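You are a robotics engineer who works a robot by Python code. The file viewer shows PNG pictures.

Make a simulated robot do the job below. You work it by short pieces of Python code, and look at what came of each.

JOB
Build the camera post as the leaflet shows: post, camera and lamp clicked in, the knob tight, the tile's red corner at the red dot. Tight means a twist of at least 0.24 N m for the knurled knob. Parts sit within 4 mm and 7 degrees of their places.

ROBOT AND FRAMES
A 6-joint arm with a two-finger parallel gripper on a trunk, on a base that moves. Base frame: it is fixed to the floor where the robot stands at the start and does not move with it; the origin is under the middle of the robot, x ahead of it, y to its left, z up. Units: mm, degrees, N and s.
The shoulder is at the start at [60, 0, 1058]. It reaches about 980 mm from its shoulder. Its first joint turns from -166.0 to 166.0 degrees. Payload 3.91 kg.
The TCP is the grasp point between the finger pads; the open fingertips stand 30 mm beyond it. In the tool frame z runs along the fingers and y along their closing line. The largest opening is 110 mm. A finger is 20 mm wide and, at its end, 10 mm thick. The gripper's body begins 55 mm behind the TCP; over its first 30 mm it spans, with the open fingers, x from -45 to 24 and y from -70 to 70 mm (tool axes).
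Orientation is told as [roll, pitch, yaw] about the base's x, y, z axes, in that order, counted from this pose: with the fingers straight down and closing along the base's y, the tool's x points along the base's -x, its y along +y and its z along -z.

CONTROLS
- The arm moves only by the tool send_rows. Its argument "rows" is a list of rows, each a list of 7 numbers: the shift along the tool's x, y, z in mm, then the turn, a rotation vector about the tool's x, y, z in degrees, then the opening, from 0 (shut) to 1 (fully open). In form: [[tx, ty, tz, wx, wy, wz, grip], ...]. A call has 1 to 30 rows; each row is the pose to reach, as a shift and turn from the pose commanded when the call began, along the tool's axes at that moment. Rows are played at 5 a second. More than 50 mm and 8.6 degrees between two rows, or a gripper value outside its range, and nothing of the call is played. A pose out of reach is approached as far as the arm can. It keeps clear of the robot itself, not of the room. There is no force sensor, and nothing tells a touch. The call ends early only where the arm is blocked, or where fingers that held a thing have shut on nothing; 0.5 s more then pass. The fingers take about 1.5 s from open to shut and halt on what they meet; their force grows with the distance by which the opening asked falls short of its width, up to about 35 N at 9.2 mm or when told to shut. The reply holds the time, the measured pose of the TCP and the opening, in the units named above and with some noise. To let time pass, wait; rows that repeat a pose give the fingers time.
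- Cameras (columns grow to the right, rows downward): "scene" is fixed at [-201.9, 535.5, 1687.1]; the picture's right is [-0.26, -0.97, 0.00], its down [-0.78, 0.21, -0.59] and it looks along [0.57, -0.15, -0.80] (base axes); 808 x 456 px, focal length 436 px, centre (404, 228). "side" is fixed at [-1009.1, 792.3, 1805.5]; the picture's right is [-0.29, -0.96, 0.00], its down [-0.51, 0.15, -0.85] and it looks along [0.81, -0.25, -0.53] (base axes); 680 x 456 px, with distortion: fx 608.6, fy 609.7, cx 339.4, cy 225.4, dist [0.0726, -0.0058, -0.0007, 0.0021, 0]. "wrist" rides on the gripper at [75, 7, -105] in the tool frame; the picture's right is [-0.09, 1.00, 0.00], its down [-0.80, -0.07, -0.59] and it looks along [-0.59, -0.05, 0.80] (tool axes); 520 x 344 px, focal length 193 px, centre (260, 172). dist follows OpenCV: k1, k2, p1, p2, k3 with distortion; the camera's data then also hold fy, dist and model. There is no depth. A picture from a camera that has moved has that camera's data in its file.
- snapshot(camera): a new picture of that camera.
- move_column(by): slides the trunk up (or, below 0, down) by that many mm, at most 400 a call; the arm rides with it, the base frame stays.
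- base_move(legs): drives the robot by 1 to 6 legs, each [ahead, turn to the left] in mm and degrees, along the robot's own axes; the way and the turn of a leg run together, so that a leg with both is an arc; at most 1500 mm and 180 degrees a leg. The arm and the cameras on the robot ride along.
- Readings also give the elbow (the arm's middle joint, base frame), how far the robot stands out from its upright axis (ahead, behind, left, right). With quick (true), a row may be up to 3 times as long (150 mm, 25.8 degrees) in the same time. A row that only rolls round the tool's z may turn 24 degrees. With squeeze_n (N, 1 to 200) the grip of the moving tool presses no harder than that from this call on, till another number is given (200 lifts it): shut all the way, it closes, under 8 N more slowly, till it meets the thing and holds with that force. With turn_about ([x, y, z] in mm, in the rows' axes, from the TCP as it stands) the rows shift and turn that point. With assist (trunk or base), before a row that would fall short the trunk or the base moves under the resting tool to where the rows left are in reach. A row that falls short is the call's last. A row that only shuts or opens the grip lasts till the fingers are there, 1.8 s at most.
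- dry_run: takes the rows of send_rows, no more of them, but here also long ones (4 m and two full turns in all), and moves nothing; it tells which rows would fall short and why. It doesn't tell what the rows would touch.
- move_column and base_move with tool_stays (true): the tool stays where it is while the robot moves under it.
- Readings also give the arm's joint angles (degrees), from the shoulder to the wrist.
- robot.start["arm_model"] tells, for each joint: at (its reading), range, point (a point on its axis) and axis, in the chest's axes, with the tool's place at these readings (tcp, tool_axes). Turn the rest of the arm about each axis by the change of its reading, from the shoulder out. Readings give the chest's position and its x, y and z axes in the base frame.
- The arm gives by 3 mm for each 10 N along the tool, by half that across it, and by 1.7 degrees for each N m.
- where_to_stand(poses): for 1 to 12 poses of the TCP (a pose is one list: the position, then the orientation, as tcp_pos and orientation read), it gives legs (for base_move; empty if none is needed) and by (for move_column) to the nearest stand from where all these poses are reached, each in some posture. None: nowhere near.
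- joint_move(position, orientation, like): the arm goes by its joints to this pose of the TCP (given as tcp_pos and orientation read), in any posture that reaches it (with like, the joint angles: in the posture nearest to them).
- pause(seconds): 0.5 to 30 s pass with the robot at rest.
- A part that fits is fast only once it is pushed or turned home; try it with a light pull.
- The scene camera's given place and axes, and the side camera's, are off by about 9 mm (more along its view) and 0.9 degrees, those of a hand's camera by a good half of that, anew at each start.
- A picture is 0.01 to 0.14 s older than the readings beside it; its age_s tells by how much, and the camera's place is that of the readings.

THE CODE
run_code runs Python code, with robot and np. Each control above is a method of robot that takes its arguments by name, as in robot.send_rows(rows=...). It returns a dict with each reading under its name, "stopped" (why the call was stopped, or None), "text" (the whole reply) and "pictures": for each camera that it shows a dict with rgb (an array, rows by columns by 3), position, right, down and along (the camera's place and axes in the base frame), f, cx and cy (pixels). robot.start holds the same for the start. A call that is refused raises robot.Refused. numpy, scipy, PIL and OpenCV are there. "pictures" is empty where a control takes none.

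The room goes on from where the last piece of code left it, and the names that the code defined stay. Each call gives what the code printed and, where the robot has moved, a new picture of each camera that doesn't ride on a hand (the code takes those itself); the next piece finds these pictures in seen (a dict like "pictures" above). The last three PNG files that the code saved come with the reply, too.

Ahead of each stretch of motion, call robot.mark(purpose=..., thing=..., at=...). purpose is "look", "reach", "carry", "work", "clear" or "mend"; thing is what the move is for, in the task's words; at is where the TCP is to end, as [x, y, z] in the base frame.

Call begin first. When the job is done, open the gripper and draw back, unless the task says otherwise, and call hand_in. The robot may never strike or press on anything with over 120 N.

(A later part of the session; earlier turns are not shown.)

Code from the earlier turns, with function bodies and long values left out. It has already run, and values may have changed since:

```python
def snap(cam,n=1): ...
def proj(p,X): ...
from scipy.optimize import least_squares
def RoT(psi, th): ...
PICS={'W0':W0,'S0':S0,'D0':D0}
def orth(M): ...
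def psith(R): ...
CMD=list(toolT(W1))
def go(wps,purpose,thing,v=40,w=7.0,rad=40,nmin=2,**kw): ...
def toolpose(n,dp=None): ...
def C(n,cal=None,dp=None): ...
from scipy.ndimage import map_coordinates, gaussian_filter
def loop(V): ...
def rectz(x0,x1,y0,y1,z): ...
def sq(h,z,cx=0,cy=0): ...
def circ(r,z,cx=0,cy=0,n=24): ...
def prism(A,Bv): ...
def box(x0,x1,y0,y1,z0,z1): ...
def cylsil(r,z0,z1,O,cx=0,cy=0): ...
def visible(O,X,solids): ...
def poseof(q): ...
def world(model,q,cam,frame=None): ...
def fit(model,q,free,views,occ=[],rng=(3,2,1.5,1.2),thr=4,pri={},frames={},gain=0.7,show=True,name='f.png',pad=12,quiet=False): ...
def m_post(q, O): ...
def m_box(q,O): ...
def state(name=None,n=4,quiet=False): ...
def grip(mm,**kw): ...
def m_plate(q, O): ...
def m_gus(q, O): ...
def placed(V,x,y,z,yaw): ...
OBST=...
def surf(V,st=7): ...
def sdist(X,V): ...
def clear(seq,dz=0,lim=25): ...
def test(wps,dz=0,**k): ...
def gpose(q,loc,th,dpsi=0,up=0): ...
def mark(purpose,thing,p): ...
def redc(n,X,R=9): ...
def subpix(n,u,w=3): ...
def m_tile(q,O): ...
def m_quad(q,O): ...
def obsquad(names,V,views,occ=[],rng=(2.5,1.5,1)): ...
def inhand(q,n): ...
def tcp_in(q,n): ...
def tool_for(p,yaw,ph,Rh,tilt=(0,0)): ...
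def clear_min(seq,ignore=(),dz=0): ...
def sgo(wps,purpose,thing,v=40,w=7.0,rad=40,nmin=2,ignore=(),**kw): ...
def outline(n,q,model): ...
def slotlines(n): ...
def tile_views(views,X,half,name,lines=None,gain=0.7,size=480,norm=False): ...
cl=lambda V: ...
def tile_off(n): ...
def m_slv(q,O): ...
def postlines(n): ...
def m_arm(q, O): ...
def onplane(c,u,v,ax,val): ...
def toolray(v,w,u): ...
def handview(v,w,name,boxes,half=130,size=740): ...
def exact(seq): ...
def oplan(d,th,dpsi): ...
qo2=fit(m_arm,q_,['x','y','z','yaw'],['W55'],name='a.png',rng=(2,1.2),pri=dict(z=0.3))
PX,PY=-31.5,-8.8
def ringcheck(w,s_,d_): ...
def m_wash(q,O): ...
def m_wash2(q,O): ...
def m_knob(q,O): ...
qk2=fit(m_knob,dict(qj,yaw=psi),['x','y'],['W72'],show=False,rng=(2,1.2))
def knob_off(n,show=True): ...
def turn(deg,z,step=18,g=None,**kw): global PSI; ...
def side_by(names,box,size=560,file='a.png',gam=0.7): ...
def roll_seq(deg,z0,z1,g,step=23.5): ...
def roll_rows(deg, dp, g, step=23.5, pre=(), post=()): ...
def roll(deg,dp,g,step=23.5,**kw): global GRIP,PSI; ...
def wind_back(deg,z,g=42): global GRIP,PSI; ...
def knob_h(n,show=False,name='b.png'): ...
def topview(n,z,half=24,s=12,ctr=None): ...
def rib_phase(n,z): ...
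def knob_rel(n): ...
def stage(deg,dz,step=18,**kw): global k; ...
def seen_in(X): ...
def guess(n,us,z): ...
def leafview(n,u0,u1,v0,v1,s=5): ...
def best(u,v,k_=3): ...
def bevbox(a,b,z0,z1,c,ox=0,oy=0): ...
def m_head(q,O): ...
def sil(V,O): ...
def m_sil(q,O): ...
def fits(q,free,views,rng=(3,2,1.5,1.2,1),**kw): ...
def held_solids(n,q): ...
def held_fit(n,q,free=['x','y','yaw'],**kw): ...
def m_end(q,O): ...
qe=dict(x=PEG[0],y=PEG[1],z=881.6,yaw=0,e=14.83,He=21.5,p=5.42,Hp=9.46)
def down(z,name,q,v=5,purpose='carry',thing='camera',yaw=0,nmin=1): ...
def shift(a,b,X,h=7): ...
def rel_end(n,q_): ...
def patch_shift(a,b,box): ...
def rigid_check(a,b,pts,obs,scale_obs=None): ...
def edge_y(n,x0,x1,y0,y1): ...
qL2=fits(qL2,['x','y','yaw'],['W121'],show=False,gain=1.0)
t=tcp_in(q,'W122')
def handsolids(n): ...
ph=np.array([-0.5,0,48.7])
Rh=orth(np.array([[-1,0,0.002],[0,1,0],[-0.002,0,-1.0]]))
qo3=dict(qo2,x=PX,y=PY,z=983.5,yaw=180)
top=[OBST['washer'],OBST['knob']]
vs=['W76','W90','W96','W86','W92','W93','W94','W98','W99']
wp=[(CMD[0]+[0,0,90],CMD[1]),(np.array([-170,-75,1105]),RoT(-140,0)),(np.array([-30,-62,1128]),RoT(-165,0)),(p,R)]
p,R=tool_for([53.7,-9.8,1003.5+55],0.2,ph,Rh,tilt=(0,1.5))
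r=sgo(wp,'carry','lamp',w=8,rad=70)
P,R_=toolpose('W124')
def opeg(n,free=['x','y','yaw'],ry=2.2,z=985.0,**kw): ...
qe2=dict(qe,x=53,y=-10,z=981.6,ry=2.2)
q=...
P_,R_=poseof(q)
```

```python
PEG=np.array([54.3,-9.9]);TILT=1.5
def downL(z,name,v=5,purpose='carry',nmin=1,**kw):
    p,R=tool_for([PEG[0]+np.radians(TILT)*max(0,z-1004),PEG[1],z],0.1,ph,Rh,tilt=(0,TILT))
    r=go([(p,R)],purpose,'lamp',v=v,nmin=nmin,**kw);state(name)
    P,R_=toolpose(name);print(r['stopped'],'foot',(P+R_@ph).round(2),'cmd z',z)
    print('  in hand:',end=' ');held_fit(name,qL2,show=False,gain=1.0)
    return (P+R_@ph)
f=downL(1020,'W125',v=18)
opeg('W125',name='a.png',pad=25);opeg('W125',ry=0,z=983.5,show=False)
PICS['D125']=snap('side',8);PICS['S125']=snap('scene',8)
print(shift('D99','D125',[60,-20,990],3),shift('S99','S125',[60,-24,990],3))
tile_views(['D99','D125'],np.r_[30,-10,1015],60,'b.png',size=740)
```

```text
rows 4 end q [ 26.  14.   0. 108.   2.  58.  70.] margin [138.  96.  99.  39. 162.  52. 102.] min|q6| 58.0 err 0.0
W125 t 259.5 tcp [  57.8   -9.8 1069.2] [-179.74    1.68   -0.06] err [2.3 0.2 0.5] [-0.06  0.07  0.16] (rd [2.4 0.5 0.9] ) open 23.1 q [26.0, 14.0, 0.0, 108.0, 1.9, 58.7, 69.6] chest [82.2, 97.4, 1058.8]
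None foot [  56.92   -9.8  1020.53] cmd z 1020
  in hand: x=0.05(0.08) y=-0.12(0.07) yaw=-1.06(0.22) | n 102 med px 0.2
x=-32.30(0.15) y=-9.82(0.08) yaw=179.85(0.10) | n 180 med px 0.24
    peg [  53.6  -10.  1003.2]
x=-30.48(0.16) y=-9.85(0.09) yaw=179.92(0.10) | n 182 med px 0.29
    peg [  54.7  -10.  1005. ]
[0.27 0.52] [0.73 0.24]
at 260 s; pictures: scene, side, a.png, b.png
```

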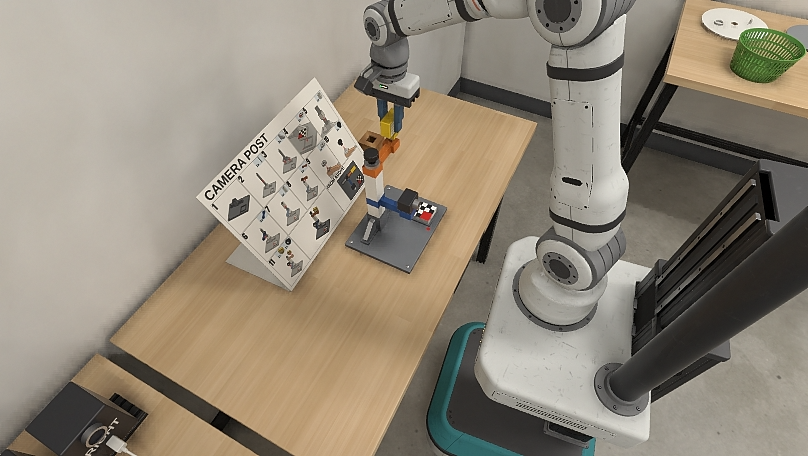

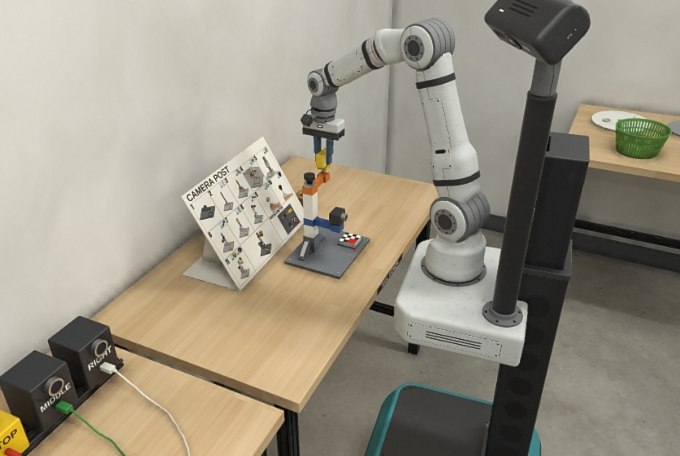

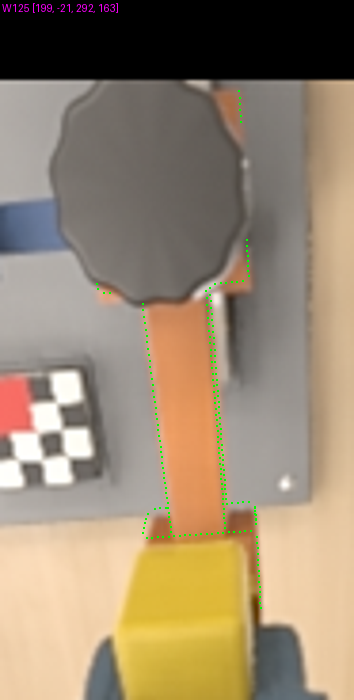

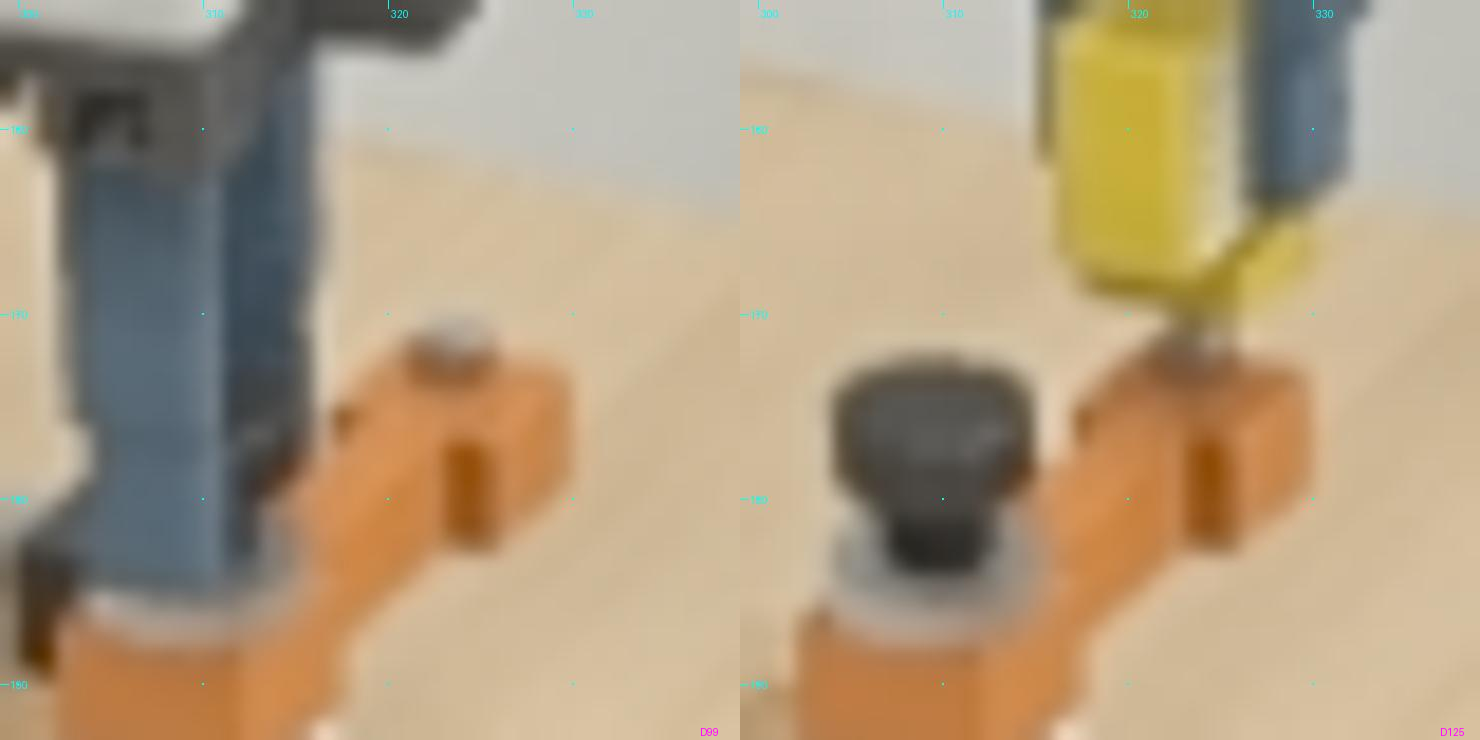

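```python
PEG=np.array([53.1,-9.95])
f=downL(1015.3,'W126',v=5)
e=f[:2]-[54.7,-9.9];print('off',e)
if np.abs(e).max()<1.6:
    PEG=PEG-0.7*e
    f=downL(1007.5,'W127',v=4)
    opeg('W127',name='a.png',pad=25)
    side_by(['W125','W126','W127'],(210,85,300,215),size=480,file='b.png',gam=1)
```

```text
rows 3 end q [ 25.  14.   0. 109.   2.  58.  70.] margin [138.  98.  99.  38. 162.  57. 102.] min|q6| 58.0 err 0.0
W126 t 260.5 tcp [  55.6  -10.7 1063.5] [-179.77    1.69   -0.07] err [ 1.4 -0.8 -0.5] [-0.08  0.07  0.13] (rd [ 1.5 -0.8 -0.4] ) open 23.1 q [25.8, 14.1, 0.0, 108.6, 1.9, 57.9, 69.8] chest [82.2, 97.4, 1058.8]
None foot [  54.69  -10.79 1014.82] cmd z 1015.3
  in hand: x=0.07(0.07) y=-0.05(0.08) yaw=-0.91(0.24) | n 107 med px 0.2
off [-0.01385179 -0.89291299]
rows 4 end q [ 25.  15.   0. 109.   2.  57.  70.] margin [139.  98.  99.  38. 162.  57. 102.] min|q6| 57.0 err 0.0
W127 t 261.7 tcp [  54.6  -11.3 1055.8] [-179.68    1.66   -0.04] err [ 0.5 -2.  -0.4] [-0.04  0.05  0.22] (rd [-0.4 -2.  -1. ] ) open 23.1 q [25.7, 14.6, 0.0, 109.4, 2.0, 56.6, 69.7] chest [82.4, 97.5, 1058.7]
None foot [  53.7   -11.35 1007.09] cmd z 1007.5
  in hand: x=0.09(0.07) y=-0.13(0.08) yaw=-1.02(0.27) | n 106 med px 0.23
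x=-31.43(0.08) y=-10.27(0.07) yaw=179.25(0.10) | n 159 med px 0.21
    peg [  54.5  -11.4 1003.2]
at 262 s; pictures: scene, side, a.png, b.png
```

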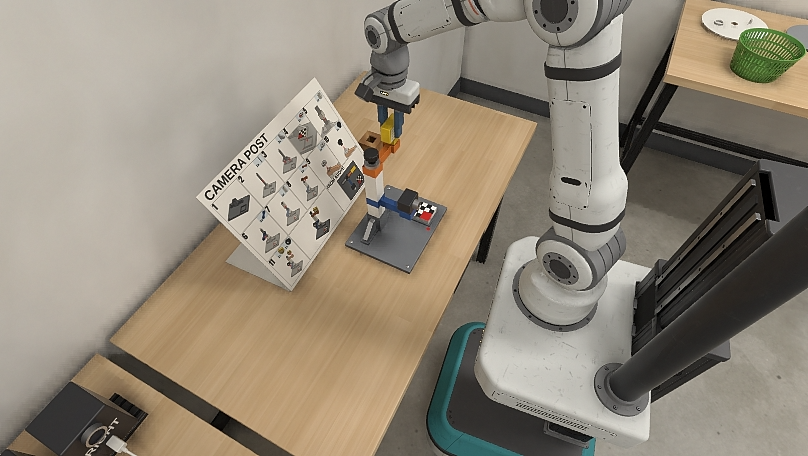

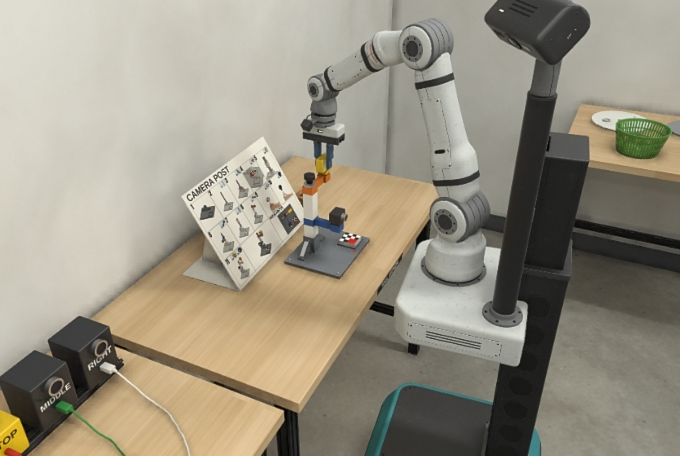

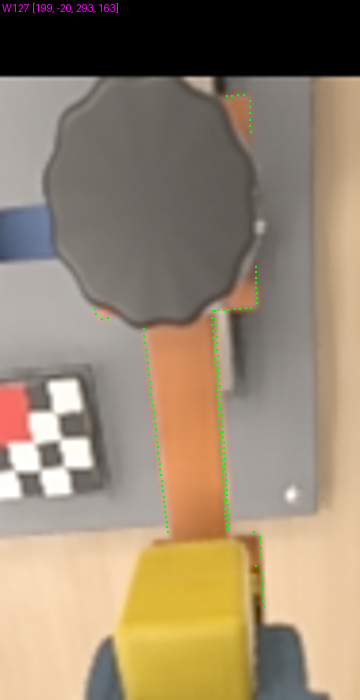

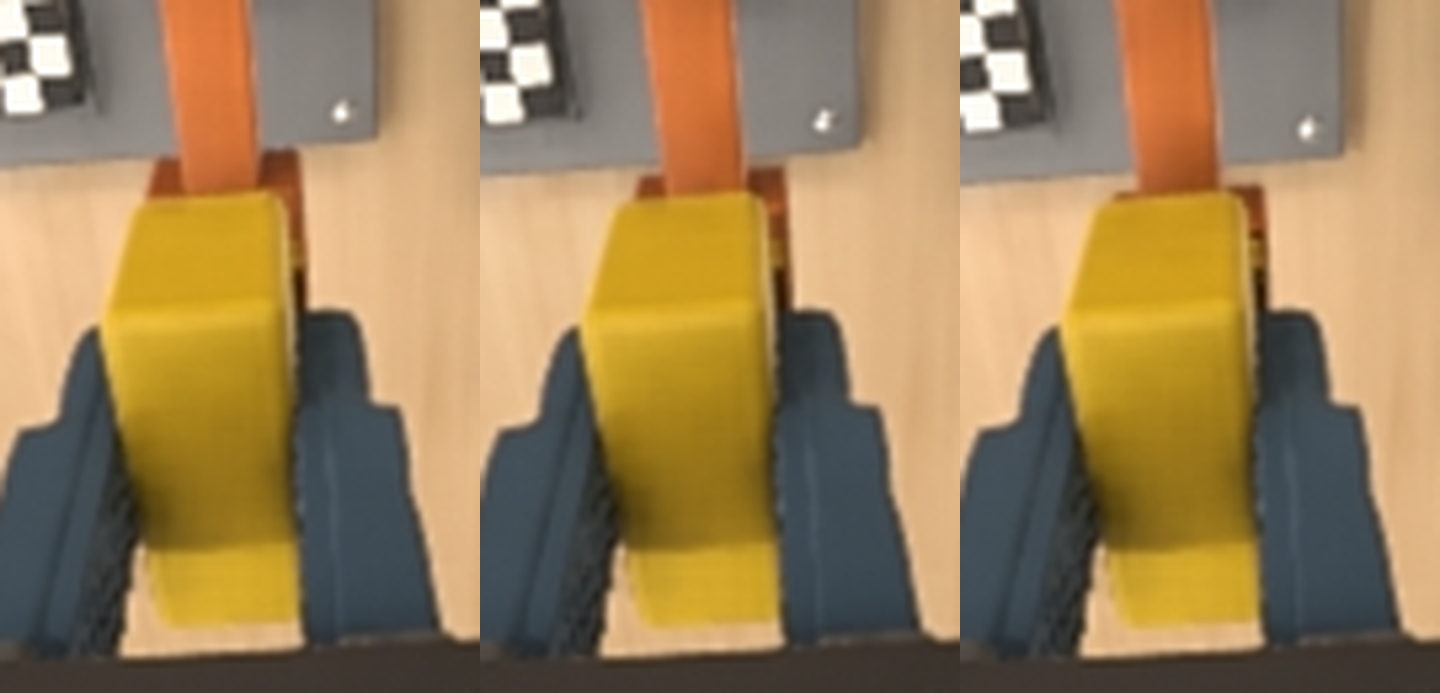

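```python
PEG=np.array([54.0,-9.3])
f=downL(991.0,'W128',v=4.5,purpose='work')
opeg('W128',free=['x','y','yaw','ry'],name='a.png',pad=25)
side_by(['W126','W127','W128'],(215,105,285,165),file='a.png',gam=1)
PICS['D128']=snap('side',8);PICS['S128']=snap('scene',8)
print('knob',shift('D125','D128',[-31.5,-2,1030],3),shift('S125','S128',[-38,-2,1030],3),'arm end',shift('D125','D128',[60,-20,986],3))
tile_views(['D125','D128'],np.r_[30,-10,1015],60,'b.png',size=740)
```

```text
rows 6 end q [ 26.  16.   0. 110.   2.  54.  70.] margin [138.  99.  99.  37. 162.  59. 102.] min|q6| 54.0 err 0.0
W128 t 263.0 tcp [  56.4   -9.9 1050.2] [-179.44    2.58    0.22] err [ 1.5 -0.6 10.5] [0.21 0.97 0.46] (rd [ 1.1  0.1 10.5] ) open 23.1 q [26.2, 15.4, 0.0, 109.5, 3.0, 55.8, 68.4] chest [81.6, 96.6, 1058.2]
None foot [  54.67   -9.76 1001.48] cmd z 991.0
  in hand: x=0.00(0.08) y=-0.12(0.08) yaw=-0.78(0.26) | n 103 med px 0.21
x=-33.39(0.13) y=-9.86(0.08) yaw=179.91(0.12) ry=2.93(0.31) | n 157 med px 0.28
    peg [  52.8  -10.  1002.1]
knob [ 0.28 -0.12] [0.01 0.1 ] arm end [0.35 1.77]
at 263 s; pictures: scene, side, a.png, b.png
```

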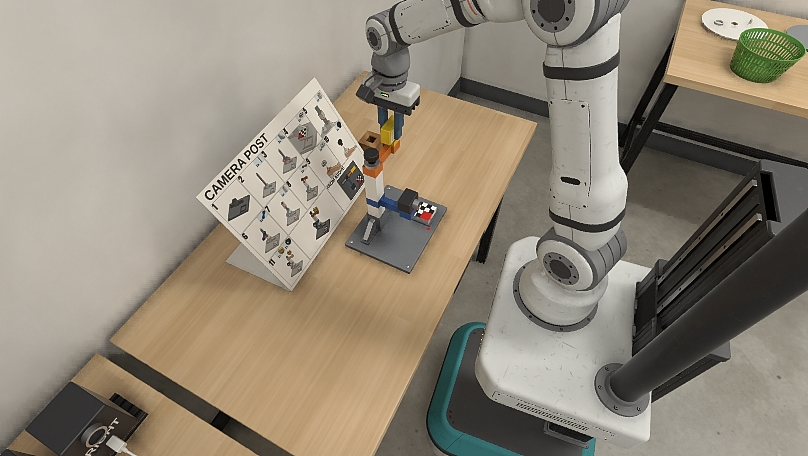

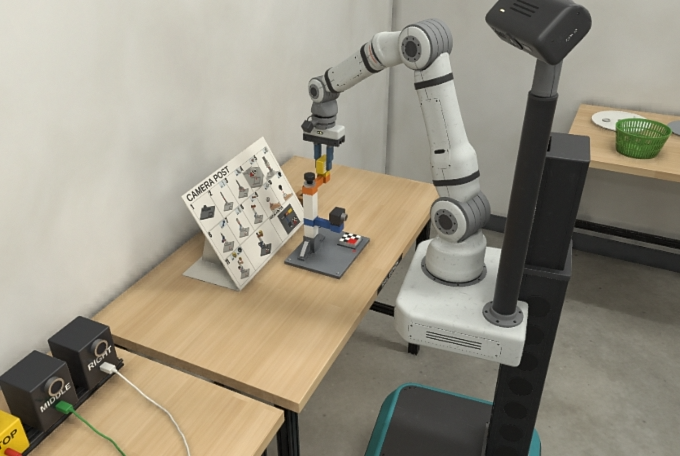

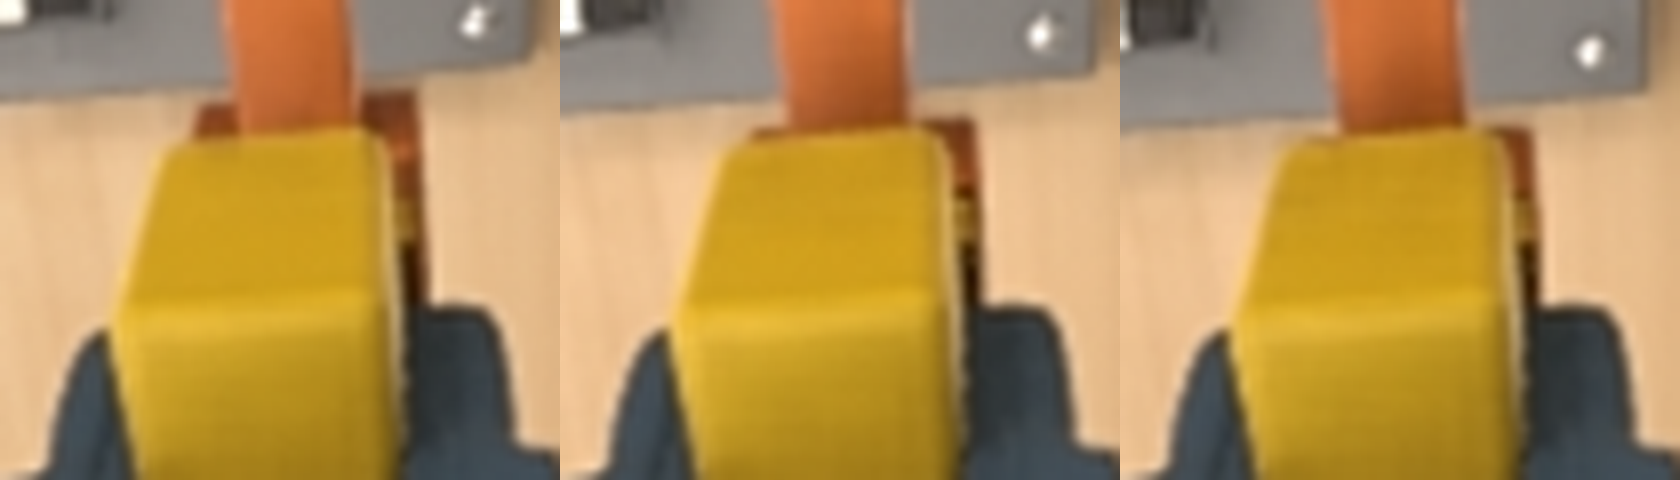

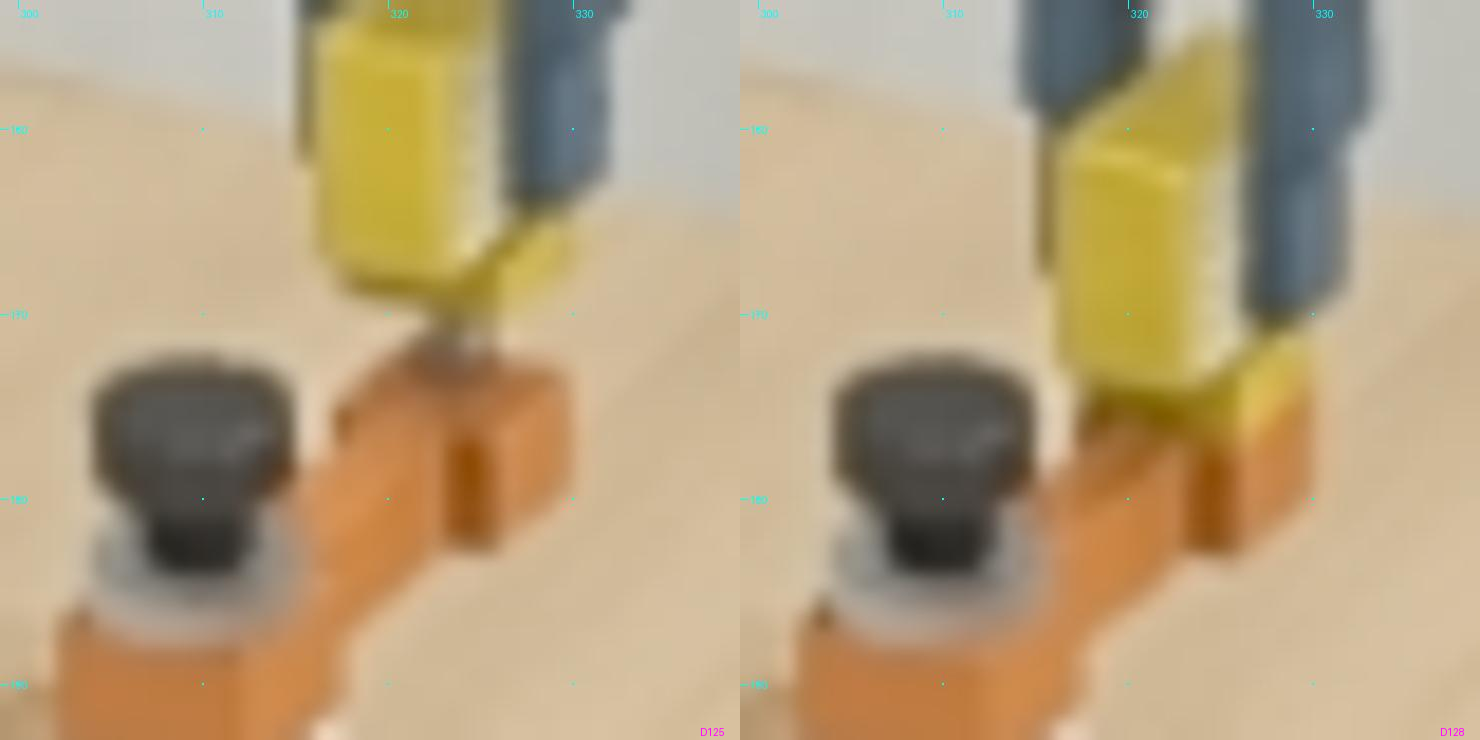

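```python
PEG=np.array([54.0,-9.7])
f=downL(1002.0,'W129',v=5,purpose='work')
p,R=tool_for([*PEG,1010.5],0.1,ph,Rh,tilt=(0,TILT));mark('work','lamp',p)
r=grip(0,squeeze_n=2.5);print(r['opening']);state('W130');PICS['D130']=snap('side',8)
r=go([(p,R)],'work','lamp',v=2.5,nmin=2);print(r['stopped']);state('W131');PICS['D131']=snap('side',8)
P,R_=toolpose('W131');print('foot if it followed',(P+R_@ph).round(2))
for n in ['W130','W131']: held_fit(n,qL2,free=['x','y','z'],show=False,gain=1.0)
print('arm end',shift('D130','D131',[60,-20,986],3),'lamp',shift('D130','D131',[27,2,1030],3))
side_by(['W127','W130','W131'],(205,100,295,215),file='a.png',gam=1)
tile_views(['D130','D131'],np.r_[30,-10,1015],60,'b.png',size=740)
```

```text
rows 4 end q [ 25.  15.   0. 109.   2.  56.  70.] margin [139.  99.  99.  37. 162.  59. 102.] min|q6| 55.0 err 0.0
W129 t 264.1 tcp [  54.9  -11.3 1051.6] [-179.74    1.72    0.07] err [ 0.  -1.6  0.9] [0.06 0.11 0.16] (rd [ 0.2 -1.3  0.8] ) open 23.1 q [25.7, 14.9, 0.0, 109.7, 1.9, 55.9, 69.7] chest [82.4, 97.4, 1058.5]
None foot [  53.95  -11.24 1002.93] cmd z 1002.0
  in hand: x=-0.14(0.08) y=-0.15(0.07) yaw=-1.04(0.22) | n 101 med px 0.22
23.5
W130 t 264.6 tcp [  54.9  -11.2 1051.7] [-179.71    1.64    0.06] err [-0.  -1.5  1. ] [0.06 0.03 0.19] (rd [ 0.1 -1.2  0.9] ) open 23.5 q [25.7, 14.9, 0.0, 109.7, 1.9, 55.9, 69.8] chest [82.4, 97.4, 1058.7]
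rows 5 end q [ 26.  14.   0. 109.   2.  57.  70.] margin [138.  98.  99.  37. 162.  58. 102.] min|q6| 56.0 err 0.0
None
W131 t 266.1 tcp [  54.   -10.2 1058.7] [-179.83    1.63   -0.01] err [-0.9 -0.5 -0.5] [-0.02  0.01  0.07] (rd [-1.2 -0.3 -0.6] ) open 24.0 q [25.6, 14.4, 0.0, 109.2, 1.8, 56.9, 69.9] chest [82.5, 97.8, 1058.6]
foot if it followed [  53.07  -10.26 1009.99]
x=-0.35(0.16) y=0.27(0.08) z=0.42(0.24) | n 106 med px 0.25
x=0.66(0.16) y=-0.12(0.07) z=-0.89(0.24) | n 119 med px 0.23
arm end [ 0.45 -6.49] lamp [-0.25 -4.57]
at 266 s; pictures: scene, side, a.png, b.png
```

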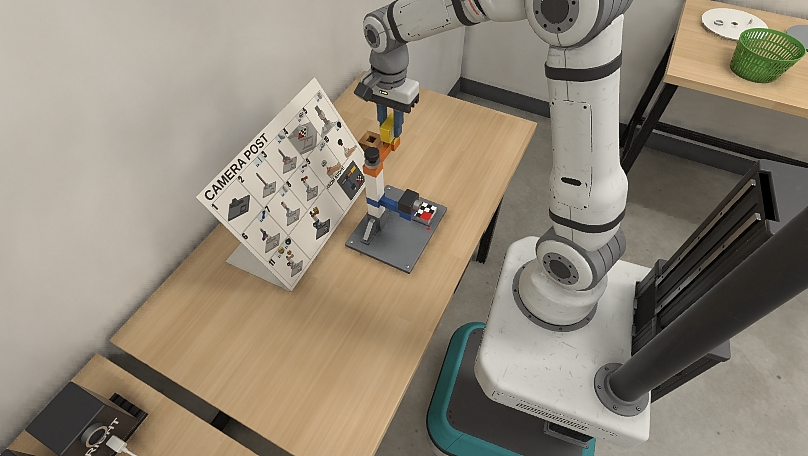

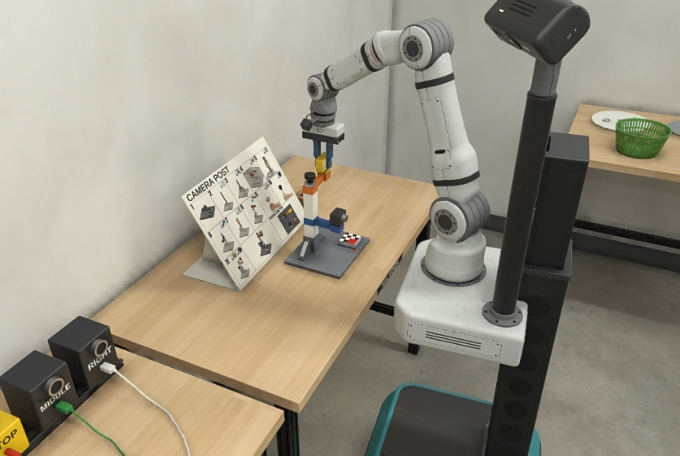

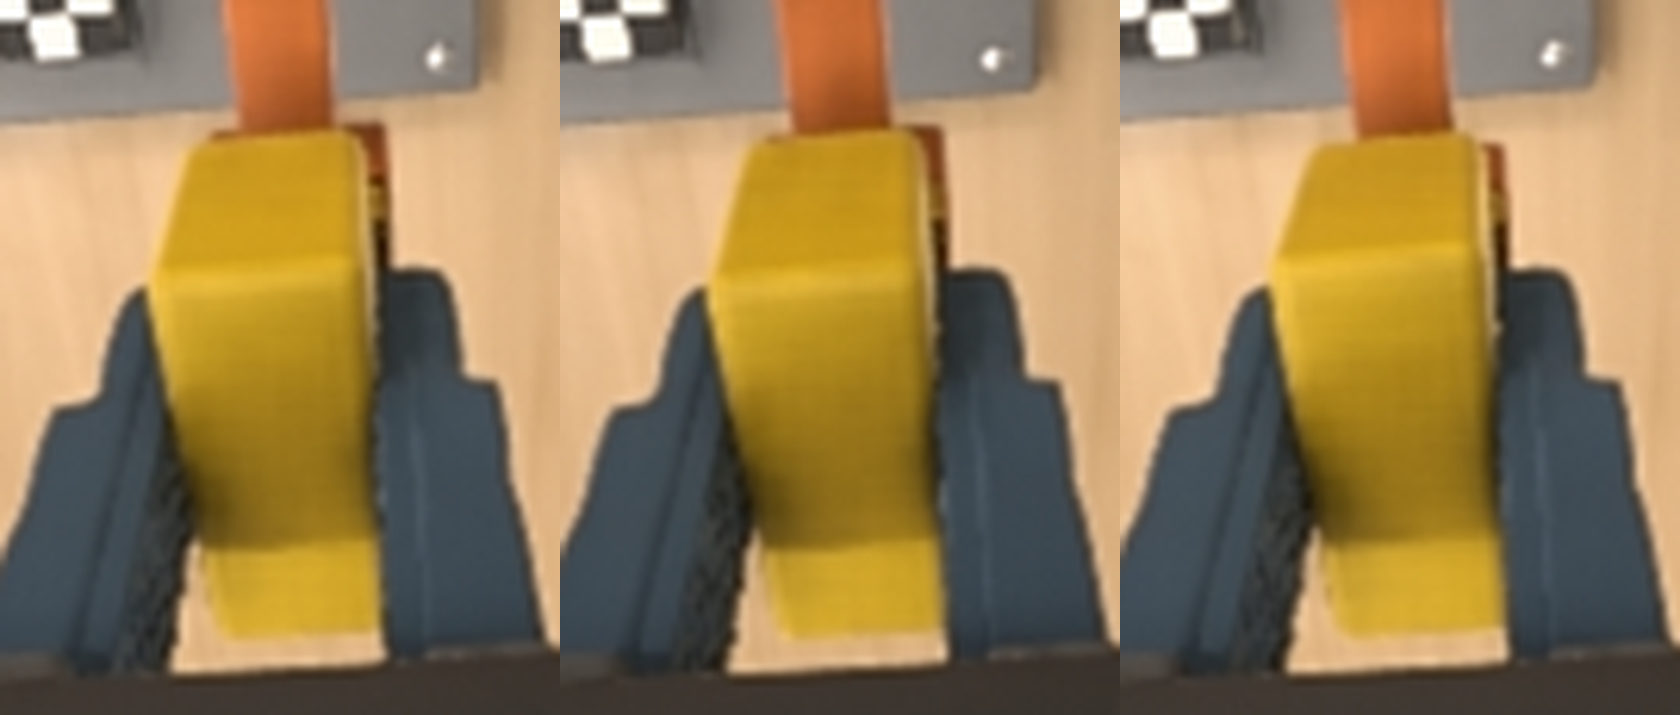

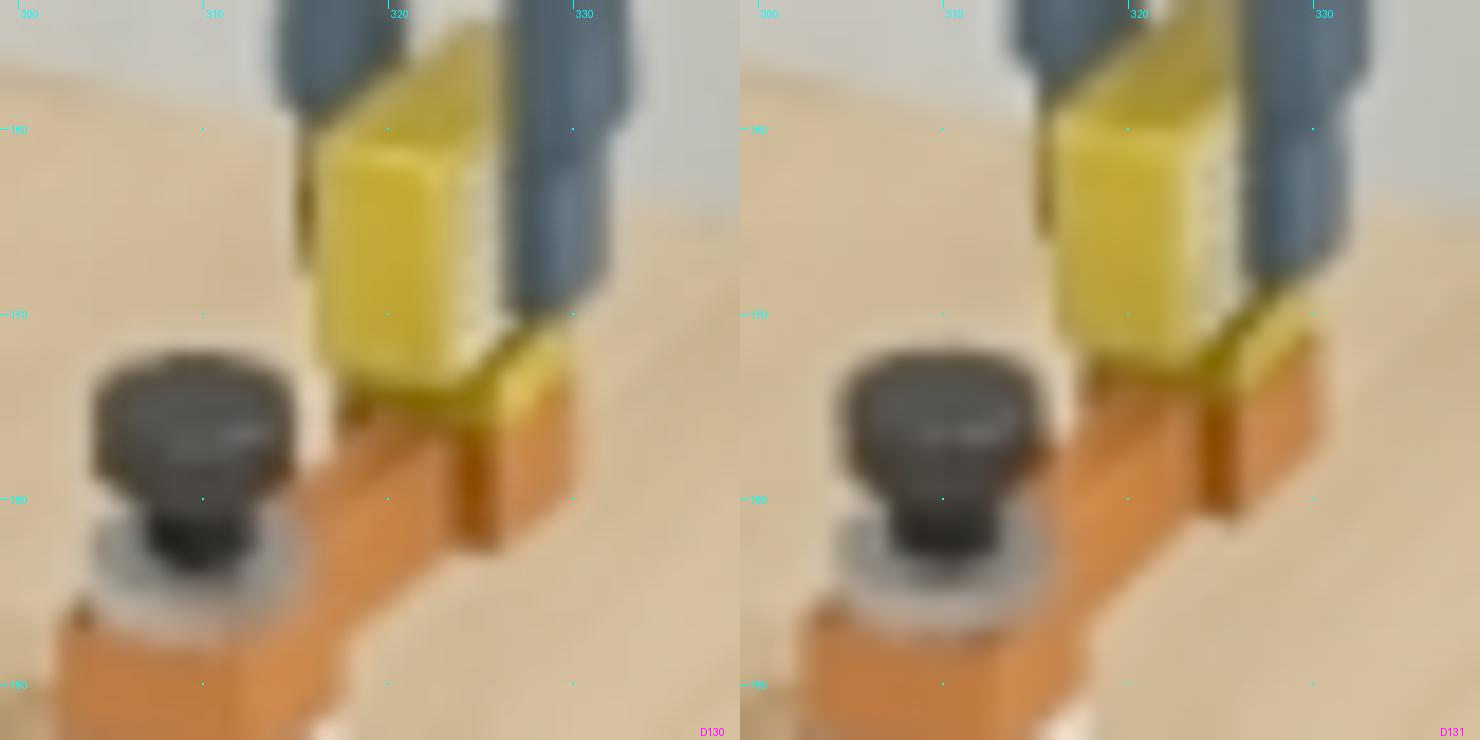

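```python
PICS['S131']=snap('scene',8)
for nm,X in (('knob',[-31.5,4,1032]),('washer',[-40,4,1008]),('long',[-45,6,950]),('blue ring',[-47,4,893]),('blue end',[-46,-104,878]),('camera',[-31,-100,945]),('short',[-47,6,860]),('socket',[-47,6,835]),('gusset',[-75,-9,815])):
    print(nm,'D125>130',shift('D125','D130',X,3),'D130>131',shift('D130','D131',X,3),'S125>131',shift('S125','S131',X,3))
tile_views(['D130','D131'],np.r_[-31.5,-30,900],125,'a.png',size=740)
tile_views(['S128','S131'],np.r_[-31.5,-30,900],125,'b.png',size=740)
side_by(['W130','W131'],(120,0,340,150),size=780,file='c.png',gam=1)
```

```text
knob D125>130 [ 0.15 -0.75] D130>131 [ 1.2  -0.73] S125>131 [1.39 0.51]
washer D125>130 [ 0.07 -0.84] D130>131 [ 1.16 -0.85] S125>131 [ 1.28 -1.6 ]
long D125>130 [0.08 0.13] D130>131 [1.42 2.43] S125>131 [0.01 0.  ]
blue ring D125>130 [ 0.11 -0.26] D130>131 [ 0.55 -0.68] S125>131 [ 0.44 -0.9 ]
blue end D125>130 [-0.2   0.89] D130>131 [0.24 0.38] S125>131 [0.33 1.24]
camera D125>130 [0.67 1.45] D130>131 [0.97 0.79] S125>131 [2.01 1.3 ]
short D125>130 [-0.04 -0.06] D130>131 [ 0.28 -0.84] S125>131 [ 0.18 -0.08]
socket D125>130 [-0.03  0.06] D130>131 [ 0.07 -0.14] S125>131 [0.06 0.07]
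gusset D125>130 [-0.    0.02] D130>131 [ 0.   -0.04] S125>131 [ 0.   -0.02]
at 266 s; pictures: a.png, b.png, c.png
```

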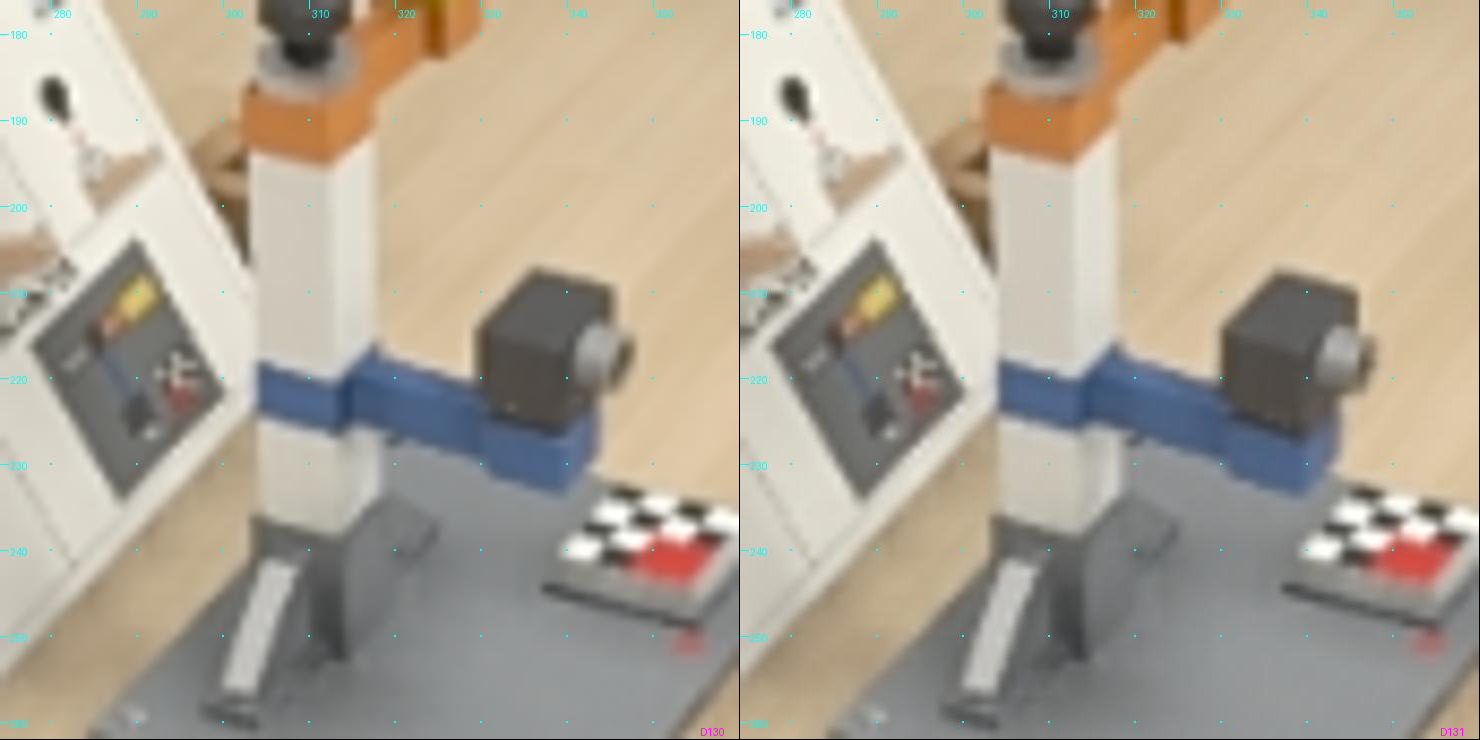

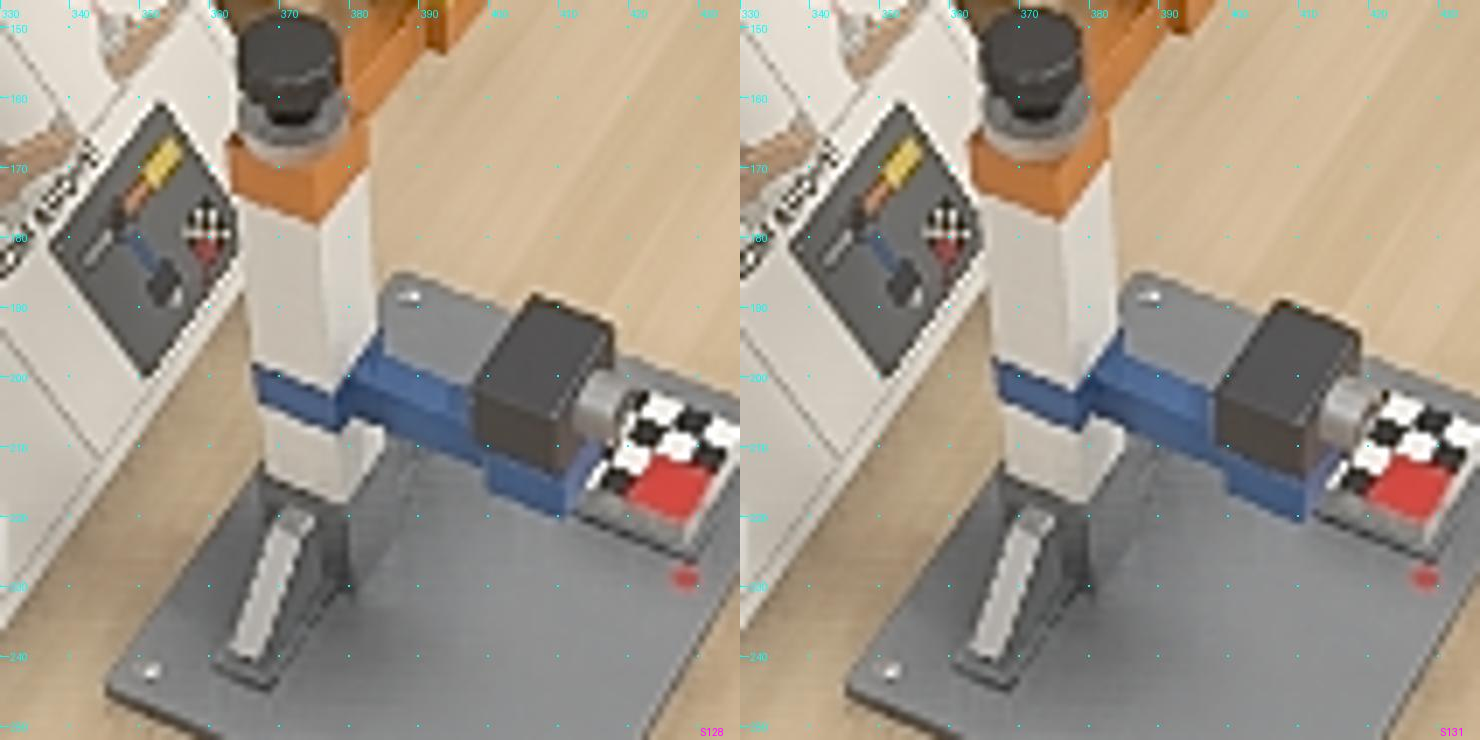

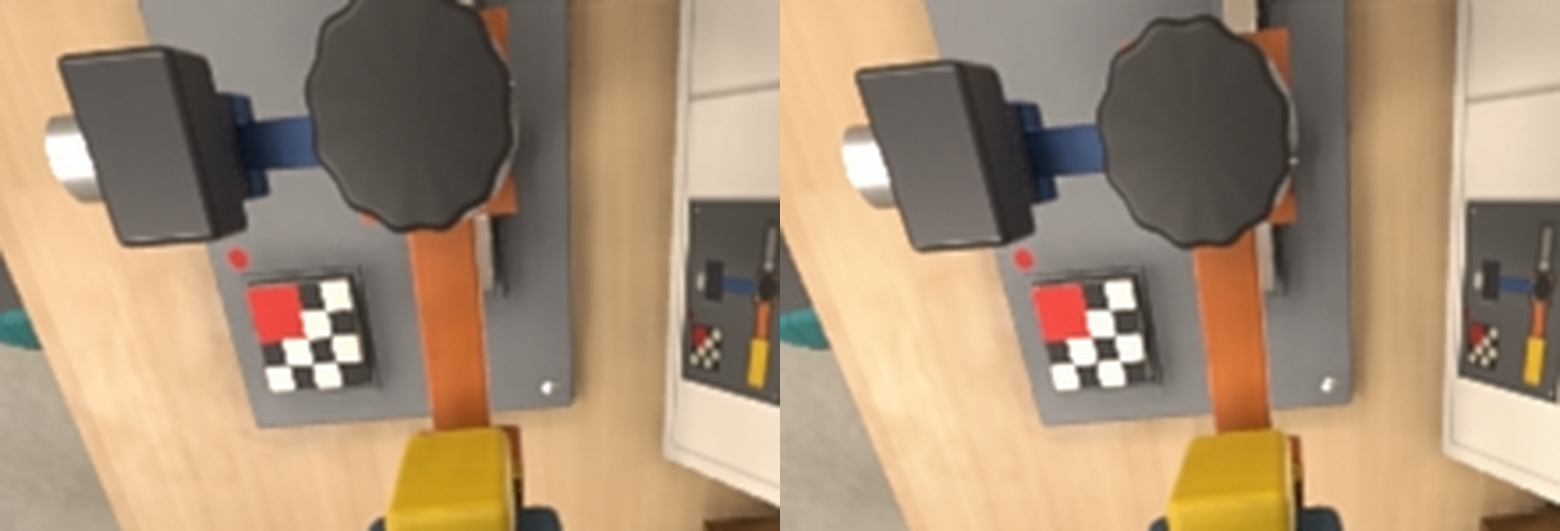

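```python
def knob_top(n):
    c=C(n);z=1037.0;ctr=np.array([-31.5,-10.0]);im=255*(PICS[n]['rgb']/255)**0.8
    for it in range(3):
        A=np.radians(np.arange(0,360,2.0));rr=np.arange(13,19,0.05);rad=[];ok=[]
        for a in A:
            X=np.c_[ctr[0]+rr*np.cos(a),ctr[1]+rr*np.sin(a),np.full(len(rr),z)];u=proj(c,X)-0.5
            pr=np.stack([map_coordinates(im[:120,150:330,k_],[u[:,1],u[:,0]-150],order=3,mode='nearest') for k_ in range(3)],-1).mean(1)
            g=np.gradient(pr);rad.append(rr[g.argmax()]);ok.append(u[:,1].min()>0.5 and g.max()>0.5)
        rad=np.array(rad);ok=np.array(ok);M=np.c_[np.ones_like(A),np.cos(A),np.sin(A),np.cos(12*A),np.sin(12*A)]
        r=least_squares(lambda x:(M@x-rad)[ok],[15.5,0,0,0,0],loss='cauchy',f_scale=0.15);ctr=ctr+r.x[1:3]
    h=c['position'][2]-z
    return ctr.round(2),round(r.x[0],3),round(h,1),round(np.degrees(np.arctan2(r.x[4],r.x[3]))/12,1),int(ok.sum())
for n in ['W124','W125','W126','W127','W128','W129','W130','W131']:
    k_=knob_top(n);print(n,k_)
def shift3(pairs,X,h=4):
    A=[];b=[]
    for a,bn in pairs:
        c=C(a);s=shift(a,bn,X,h);d=(np.array(X)-c['position'])@c['along'];u=proj(c,np.array(X)+np.r_[np.zeros((1,3)),np.eye(3)]);J=(u[1:]-u[0]).T*d/c['f'];A.append(J);b.append(s)
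    A=np.vstack(A);b=np.concatenate(b);x=np.linalg.lstsq(A,b,rcond=None)[0];return x.round(2),b,A.round(2)
print(shift3([('D125','D131'),('S125','S131')],[-31.5,-6,1034],6))
print(shift3([('D125','D128'),('S125','S128')],[-31.5,-6,1034],6)[:2])
print(shift3([('D104','D125'),('S104','S125')],[-31.5,-6,1034],6)[:2])
print(shift3([('D104','D116'),('S104','S116')],[-31.5,-6,1034],6)[:2])
```

```text
W124 (array([-30.6 , -10.11]), np.float64(15.816), np.float64(186.1), np.float64(14.0), 180)
W125 (array([-30.44,  -9.98]), np.float64(15.963), np.float64(150.2), np.float64(14.2), 137)
W126 (array([-30.56, -10.09]), np.float64(15.873), np.float64(144.5), np.float64(13.9), 143)
W127 (array([-31.07, -10.37]), np.float64(15.906), np.float64(136.8), np.float64(14.0), 141)
W128 (array([-30.36,  -9.87]), np.float64(15.969), np.float64(132.5), np.float64(13.8), 135)
W129 (array([-31.58, -11.25]), np.float64(16.122), np.float64(132.7), np.float64(13.6), 135)
W130 (array([-31.53, -11.24]), np.float64(16.117), np.float64(132.7), np.float64(13.7), 135)
W131 (array([-29.21, -10.56]), np.float64(16.136), np.float64(139.6), np.float64(13.4), 158)
(array([ 2.38, -0.36,  0.67]), array([ 1.24, -1.56,  1.61, -1.86]), array([[ 0.46, -0.89, -0.03],
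       [-0.42, -0.2 , -0.89],
       [ 0.49, -0.87, -0.07],
       [-0.64, -0.32, -0.72]]))
(array([-0.26, -0.26,  0.34]), array([ 0.18, -0.13, -0.01, -0.01]))
(array([-0.13, -0.02,  0.07]), array([-0.07, -0.01, -0.03,  0.04]))
(array([-0.32, -0.39,  0.27]), array([ 0.23, -0.02,  0.12,  0.13]))
at 266 s; pictures: none, as the robot has not moved
```

```python
HELD=None
OBST['lamp']=placed(box(-28,28,-12,12,0,52)[1],54,-10,1006,0)
mark('clear','lamp',CMD[0]+[0,0,45])
r=grip(44);print(r['opening']);state('W132');print(knob_top('W132'))
if r['opening']>41:
    PSI=-180.0;AXY=np.array([-31.3,-10.0]);R=RoT(PSI,0)
    wp=[(CMD[0]+[0,0,48],CMD[1],46),(np.r_[AXY,1104],R,46),(np.r_[AXY,1078],R,46)]
    r=sgo(wp,'mend','post',v=25,rad=18,squeeze_n=32);print(r['stopped']);state('W133')
    q=fit(m_knob,dict(qk2,x=AXY[0],y=AXY[1],z=1012.5),['x','y'],['W133'],rng=(2,1.5,1),name='a.png')
    PICS['D133']=snap('side',8);PICS['S133']=snap('scene',8)
    print(shift3([('D125','D133'),('S125','S133')],[-40,-2,1020],4)[:2])
```

```text
44.1
W132 t 267.1 tcp [  55.2  -10.7 1059.7] [-179.75    1.63    0.09] err [ 0.4 -1.   0.5] [0.09 0.01 0.15] (rd [ 0.2 -0.6  1.1] ) open 44.1 q [25.7, 14.3, 0.0, 109.0, 1.9, 57.1, 69.7] chest [82.3, 97.4, 1058.7]
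(array([-29.08, -11.8 ]), np.float64(16.029), np.float64(140.7), np.float64(13.9), 151)
clearances: ['finger-stud 23@95%', 'finger-orange3 19@3%', 'finger-knob 8@95%', 'finger-lamp 10@4%']
rows 9 end q [ 14.  11.   0. 111.  -0.  58.  83.] margin [138.  93.  99.  36. 162.  51.  89.] min|q6| 58.0 err 0.0
None
W133 t 269.2 tcp [ -31.3  -11.9 1077.8] [-179.97    0.05    0.21] err [-0.  -1.9 -0.2] [0.21 0.05 0.03] (rd [ 0.3 -1.5 -0.2] ) open 47.3 q [14.4, 10.2, 0.0, 111.4, 0.1, 58.2, 82.3] chest [82.4, 97.5, 1058.7]
x=-29.54(0.12) y=-11.93(0.12) | n 65 med px 0.27
(array([ 1.08, -2.25,  1.79]), array([ 2.26, -1.64,  2.54, -1.22]))
at 269 s; pictures: scene, side, a.png
```

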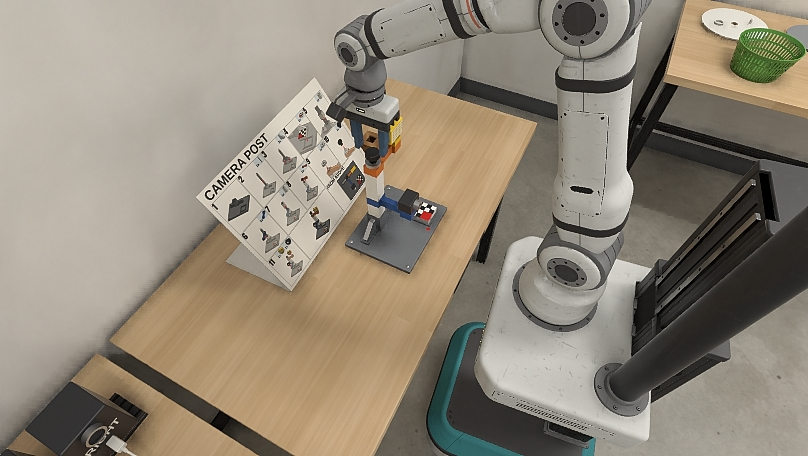

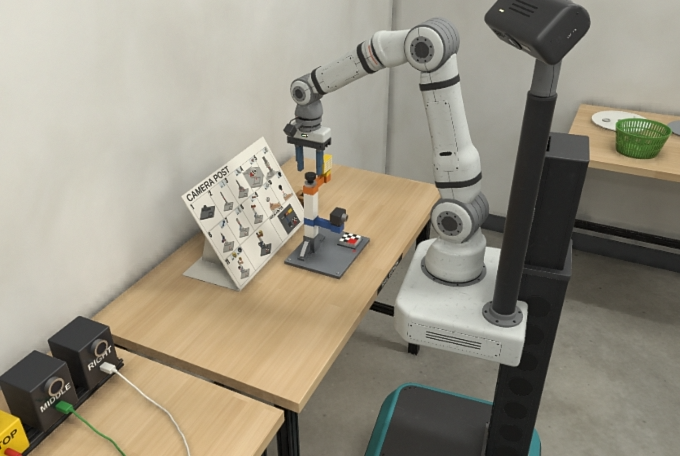

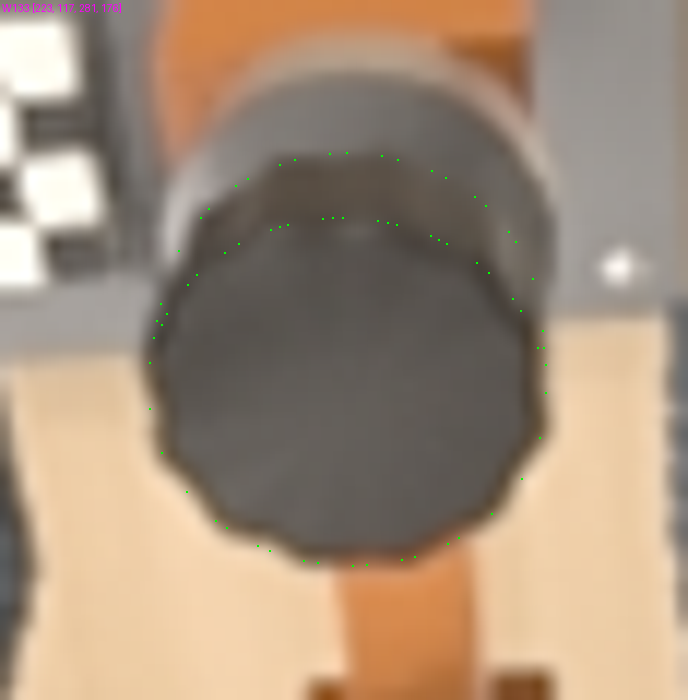

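```python
R=RoT(PSI,0)
r=sgo([(np.array([-30.0,-10.6,1052.5]),R,42)],'mend','post',v=14);state('W134')
r=grip(0,squeeze_n=200);state('W135');P0=toolpose('W135')[0]
q=fit(m_knob,dict(qk2,x=P0[0],y=P0[1],z=1012.5),['x','y'],['W135'],rng=(2,1.5,1),show=False);print(rib_phase('W135',1039)[0])
off=np.array([q['x']-P0[0],0]);print(off)
tgt=np.r_[np.array([-30.9,-9.8])-off,1043.0]
r=go([(np.r_[tgt[:2],1052.0],R),(tgt,R)],'work','post',v=3,rad=1,nmin=2);print(r['stopped']);state('W136');print(rib_phase('W136',1038)[0])
PICS['D136']=snap('side',8);PICS['S136']=snap('scene',8)
for nm,X in (('orange ring',[-47,6,990]),('blue ring',[-47,4,893])): print(nm,shift('D125','D133',X,3),shift('D125','D136',X,3))
side_by(['W134','W135','W136'],(200,90,320,210))
```

```text
clearances: ['finger-post 18@88%', 'finger-stud 16@88%', 'finger-orange0 17@88%', 'finger-orange1 17@88%', 'finger-washer 9@88%', 'finger-knob 4@88%']
rows 4 end q [ 14.  12.   0. 113.  -0.  54.  82.] margin [150.  95.  99.  34. 164.  57.  89.] min|q6| 54.0 err 0.0
W134 t 270.6 tcp [ -30.3  -13.6 1051.3] [-179.97    0.03    0.21] err [-0.3 -3.  -1.2] [0.21 0.03 0.03] (rd [-1.2 -2.8 -1.5] ) open 41.0 q [14.6, 11.8, 0.0, 113.8, 0.1, 54.2, 82.2] chest [82.4, 97.5, 1058.7]
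W135 t 271.4 tcp [ -29.3  -11.2 1051.8] [-179.99    0.06    0.2 ] err [ 0.7 -0.6 -0.7] [0.2  0.06 0.01] (rd [ 0.7 -0.4 -0.3] ) open 30.1 q [14.6, 11.9, 0.0, 113.7, 0.1, 54.1, 82.2] chest [82.5, 97.6, 1058.7]
x=-28.40(0.11) y=-11.74(0.09) | n 77 med px 0.25
13.477801044256209
[0.91070121 0.        ]
rows 6 end q [ 14.  13.   0. 114.  -0.  53.  83.] margin [150.  96.  99.  33. 164.  61.  89.] min|q6| 53.0 err 0.0
None
W136 t 272.7 tcp [ -32.2   -9.3 1051.3] [-180.     -0.03    0.17] err [-0.4  0.5  8.3] [ 0.17 -0.03  0.  ] (rd [-0.1  1.1  8.1] ) open 30.1 q [14.3, 12.4, 0.0, 113.4, 0.0, 54.0, 82.6] chest [82.0, 98.1, 1057.7]
13.153631544566268
orange ring [ 2.32 -1.21] [ 0.45 -0.34]
blue ring [ 0.64 -0.72] [ 0.33 -0.07]
at 273 s; pictures: scene, side, a.png
```

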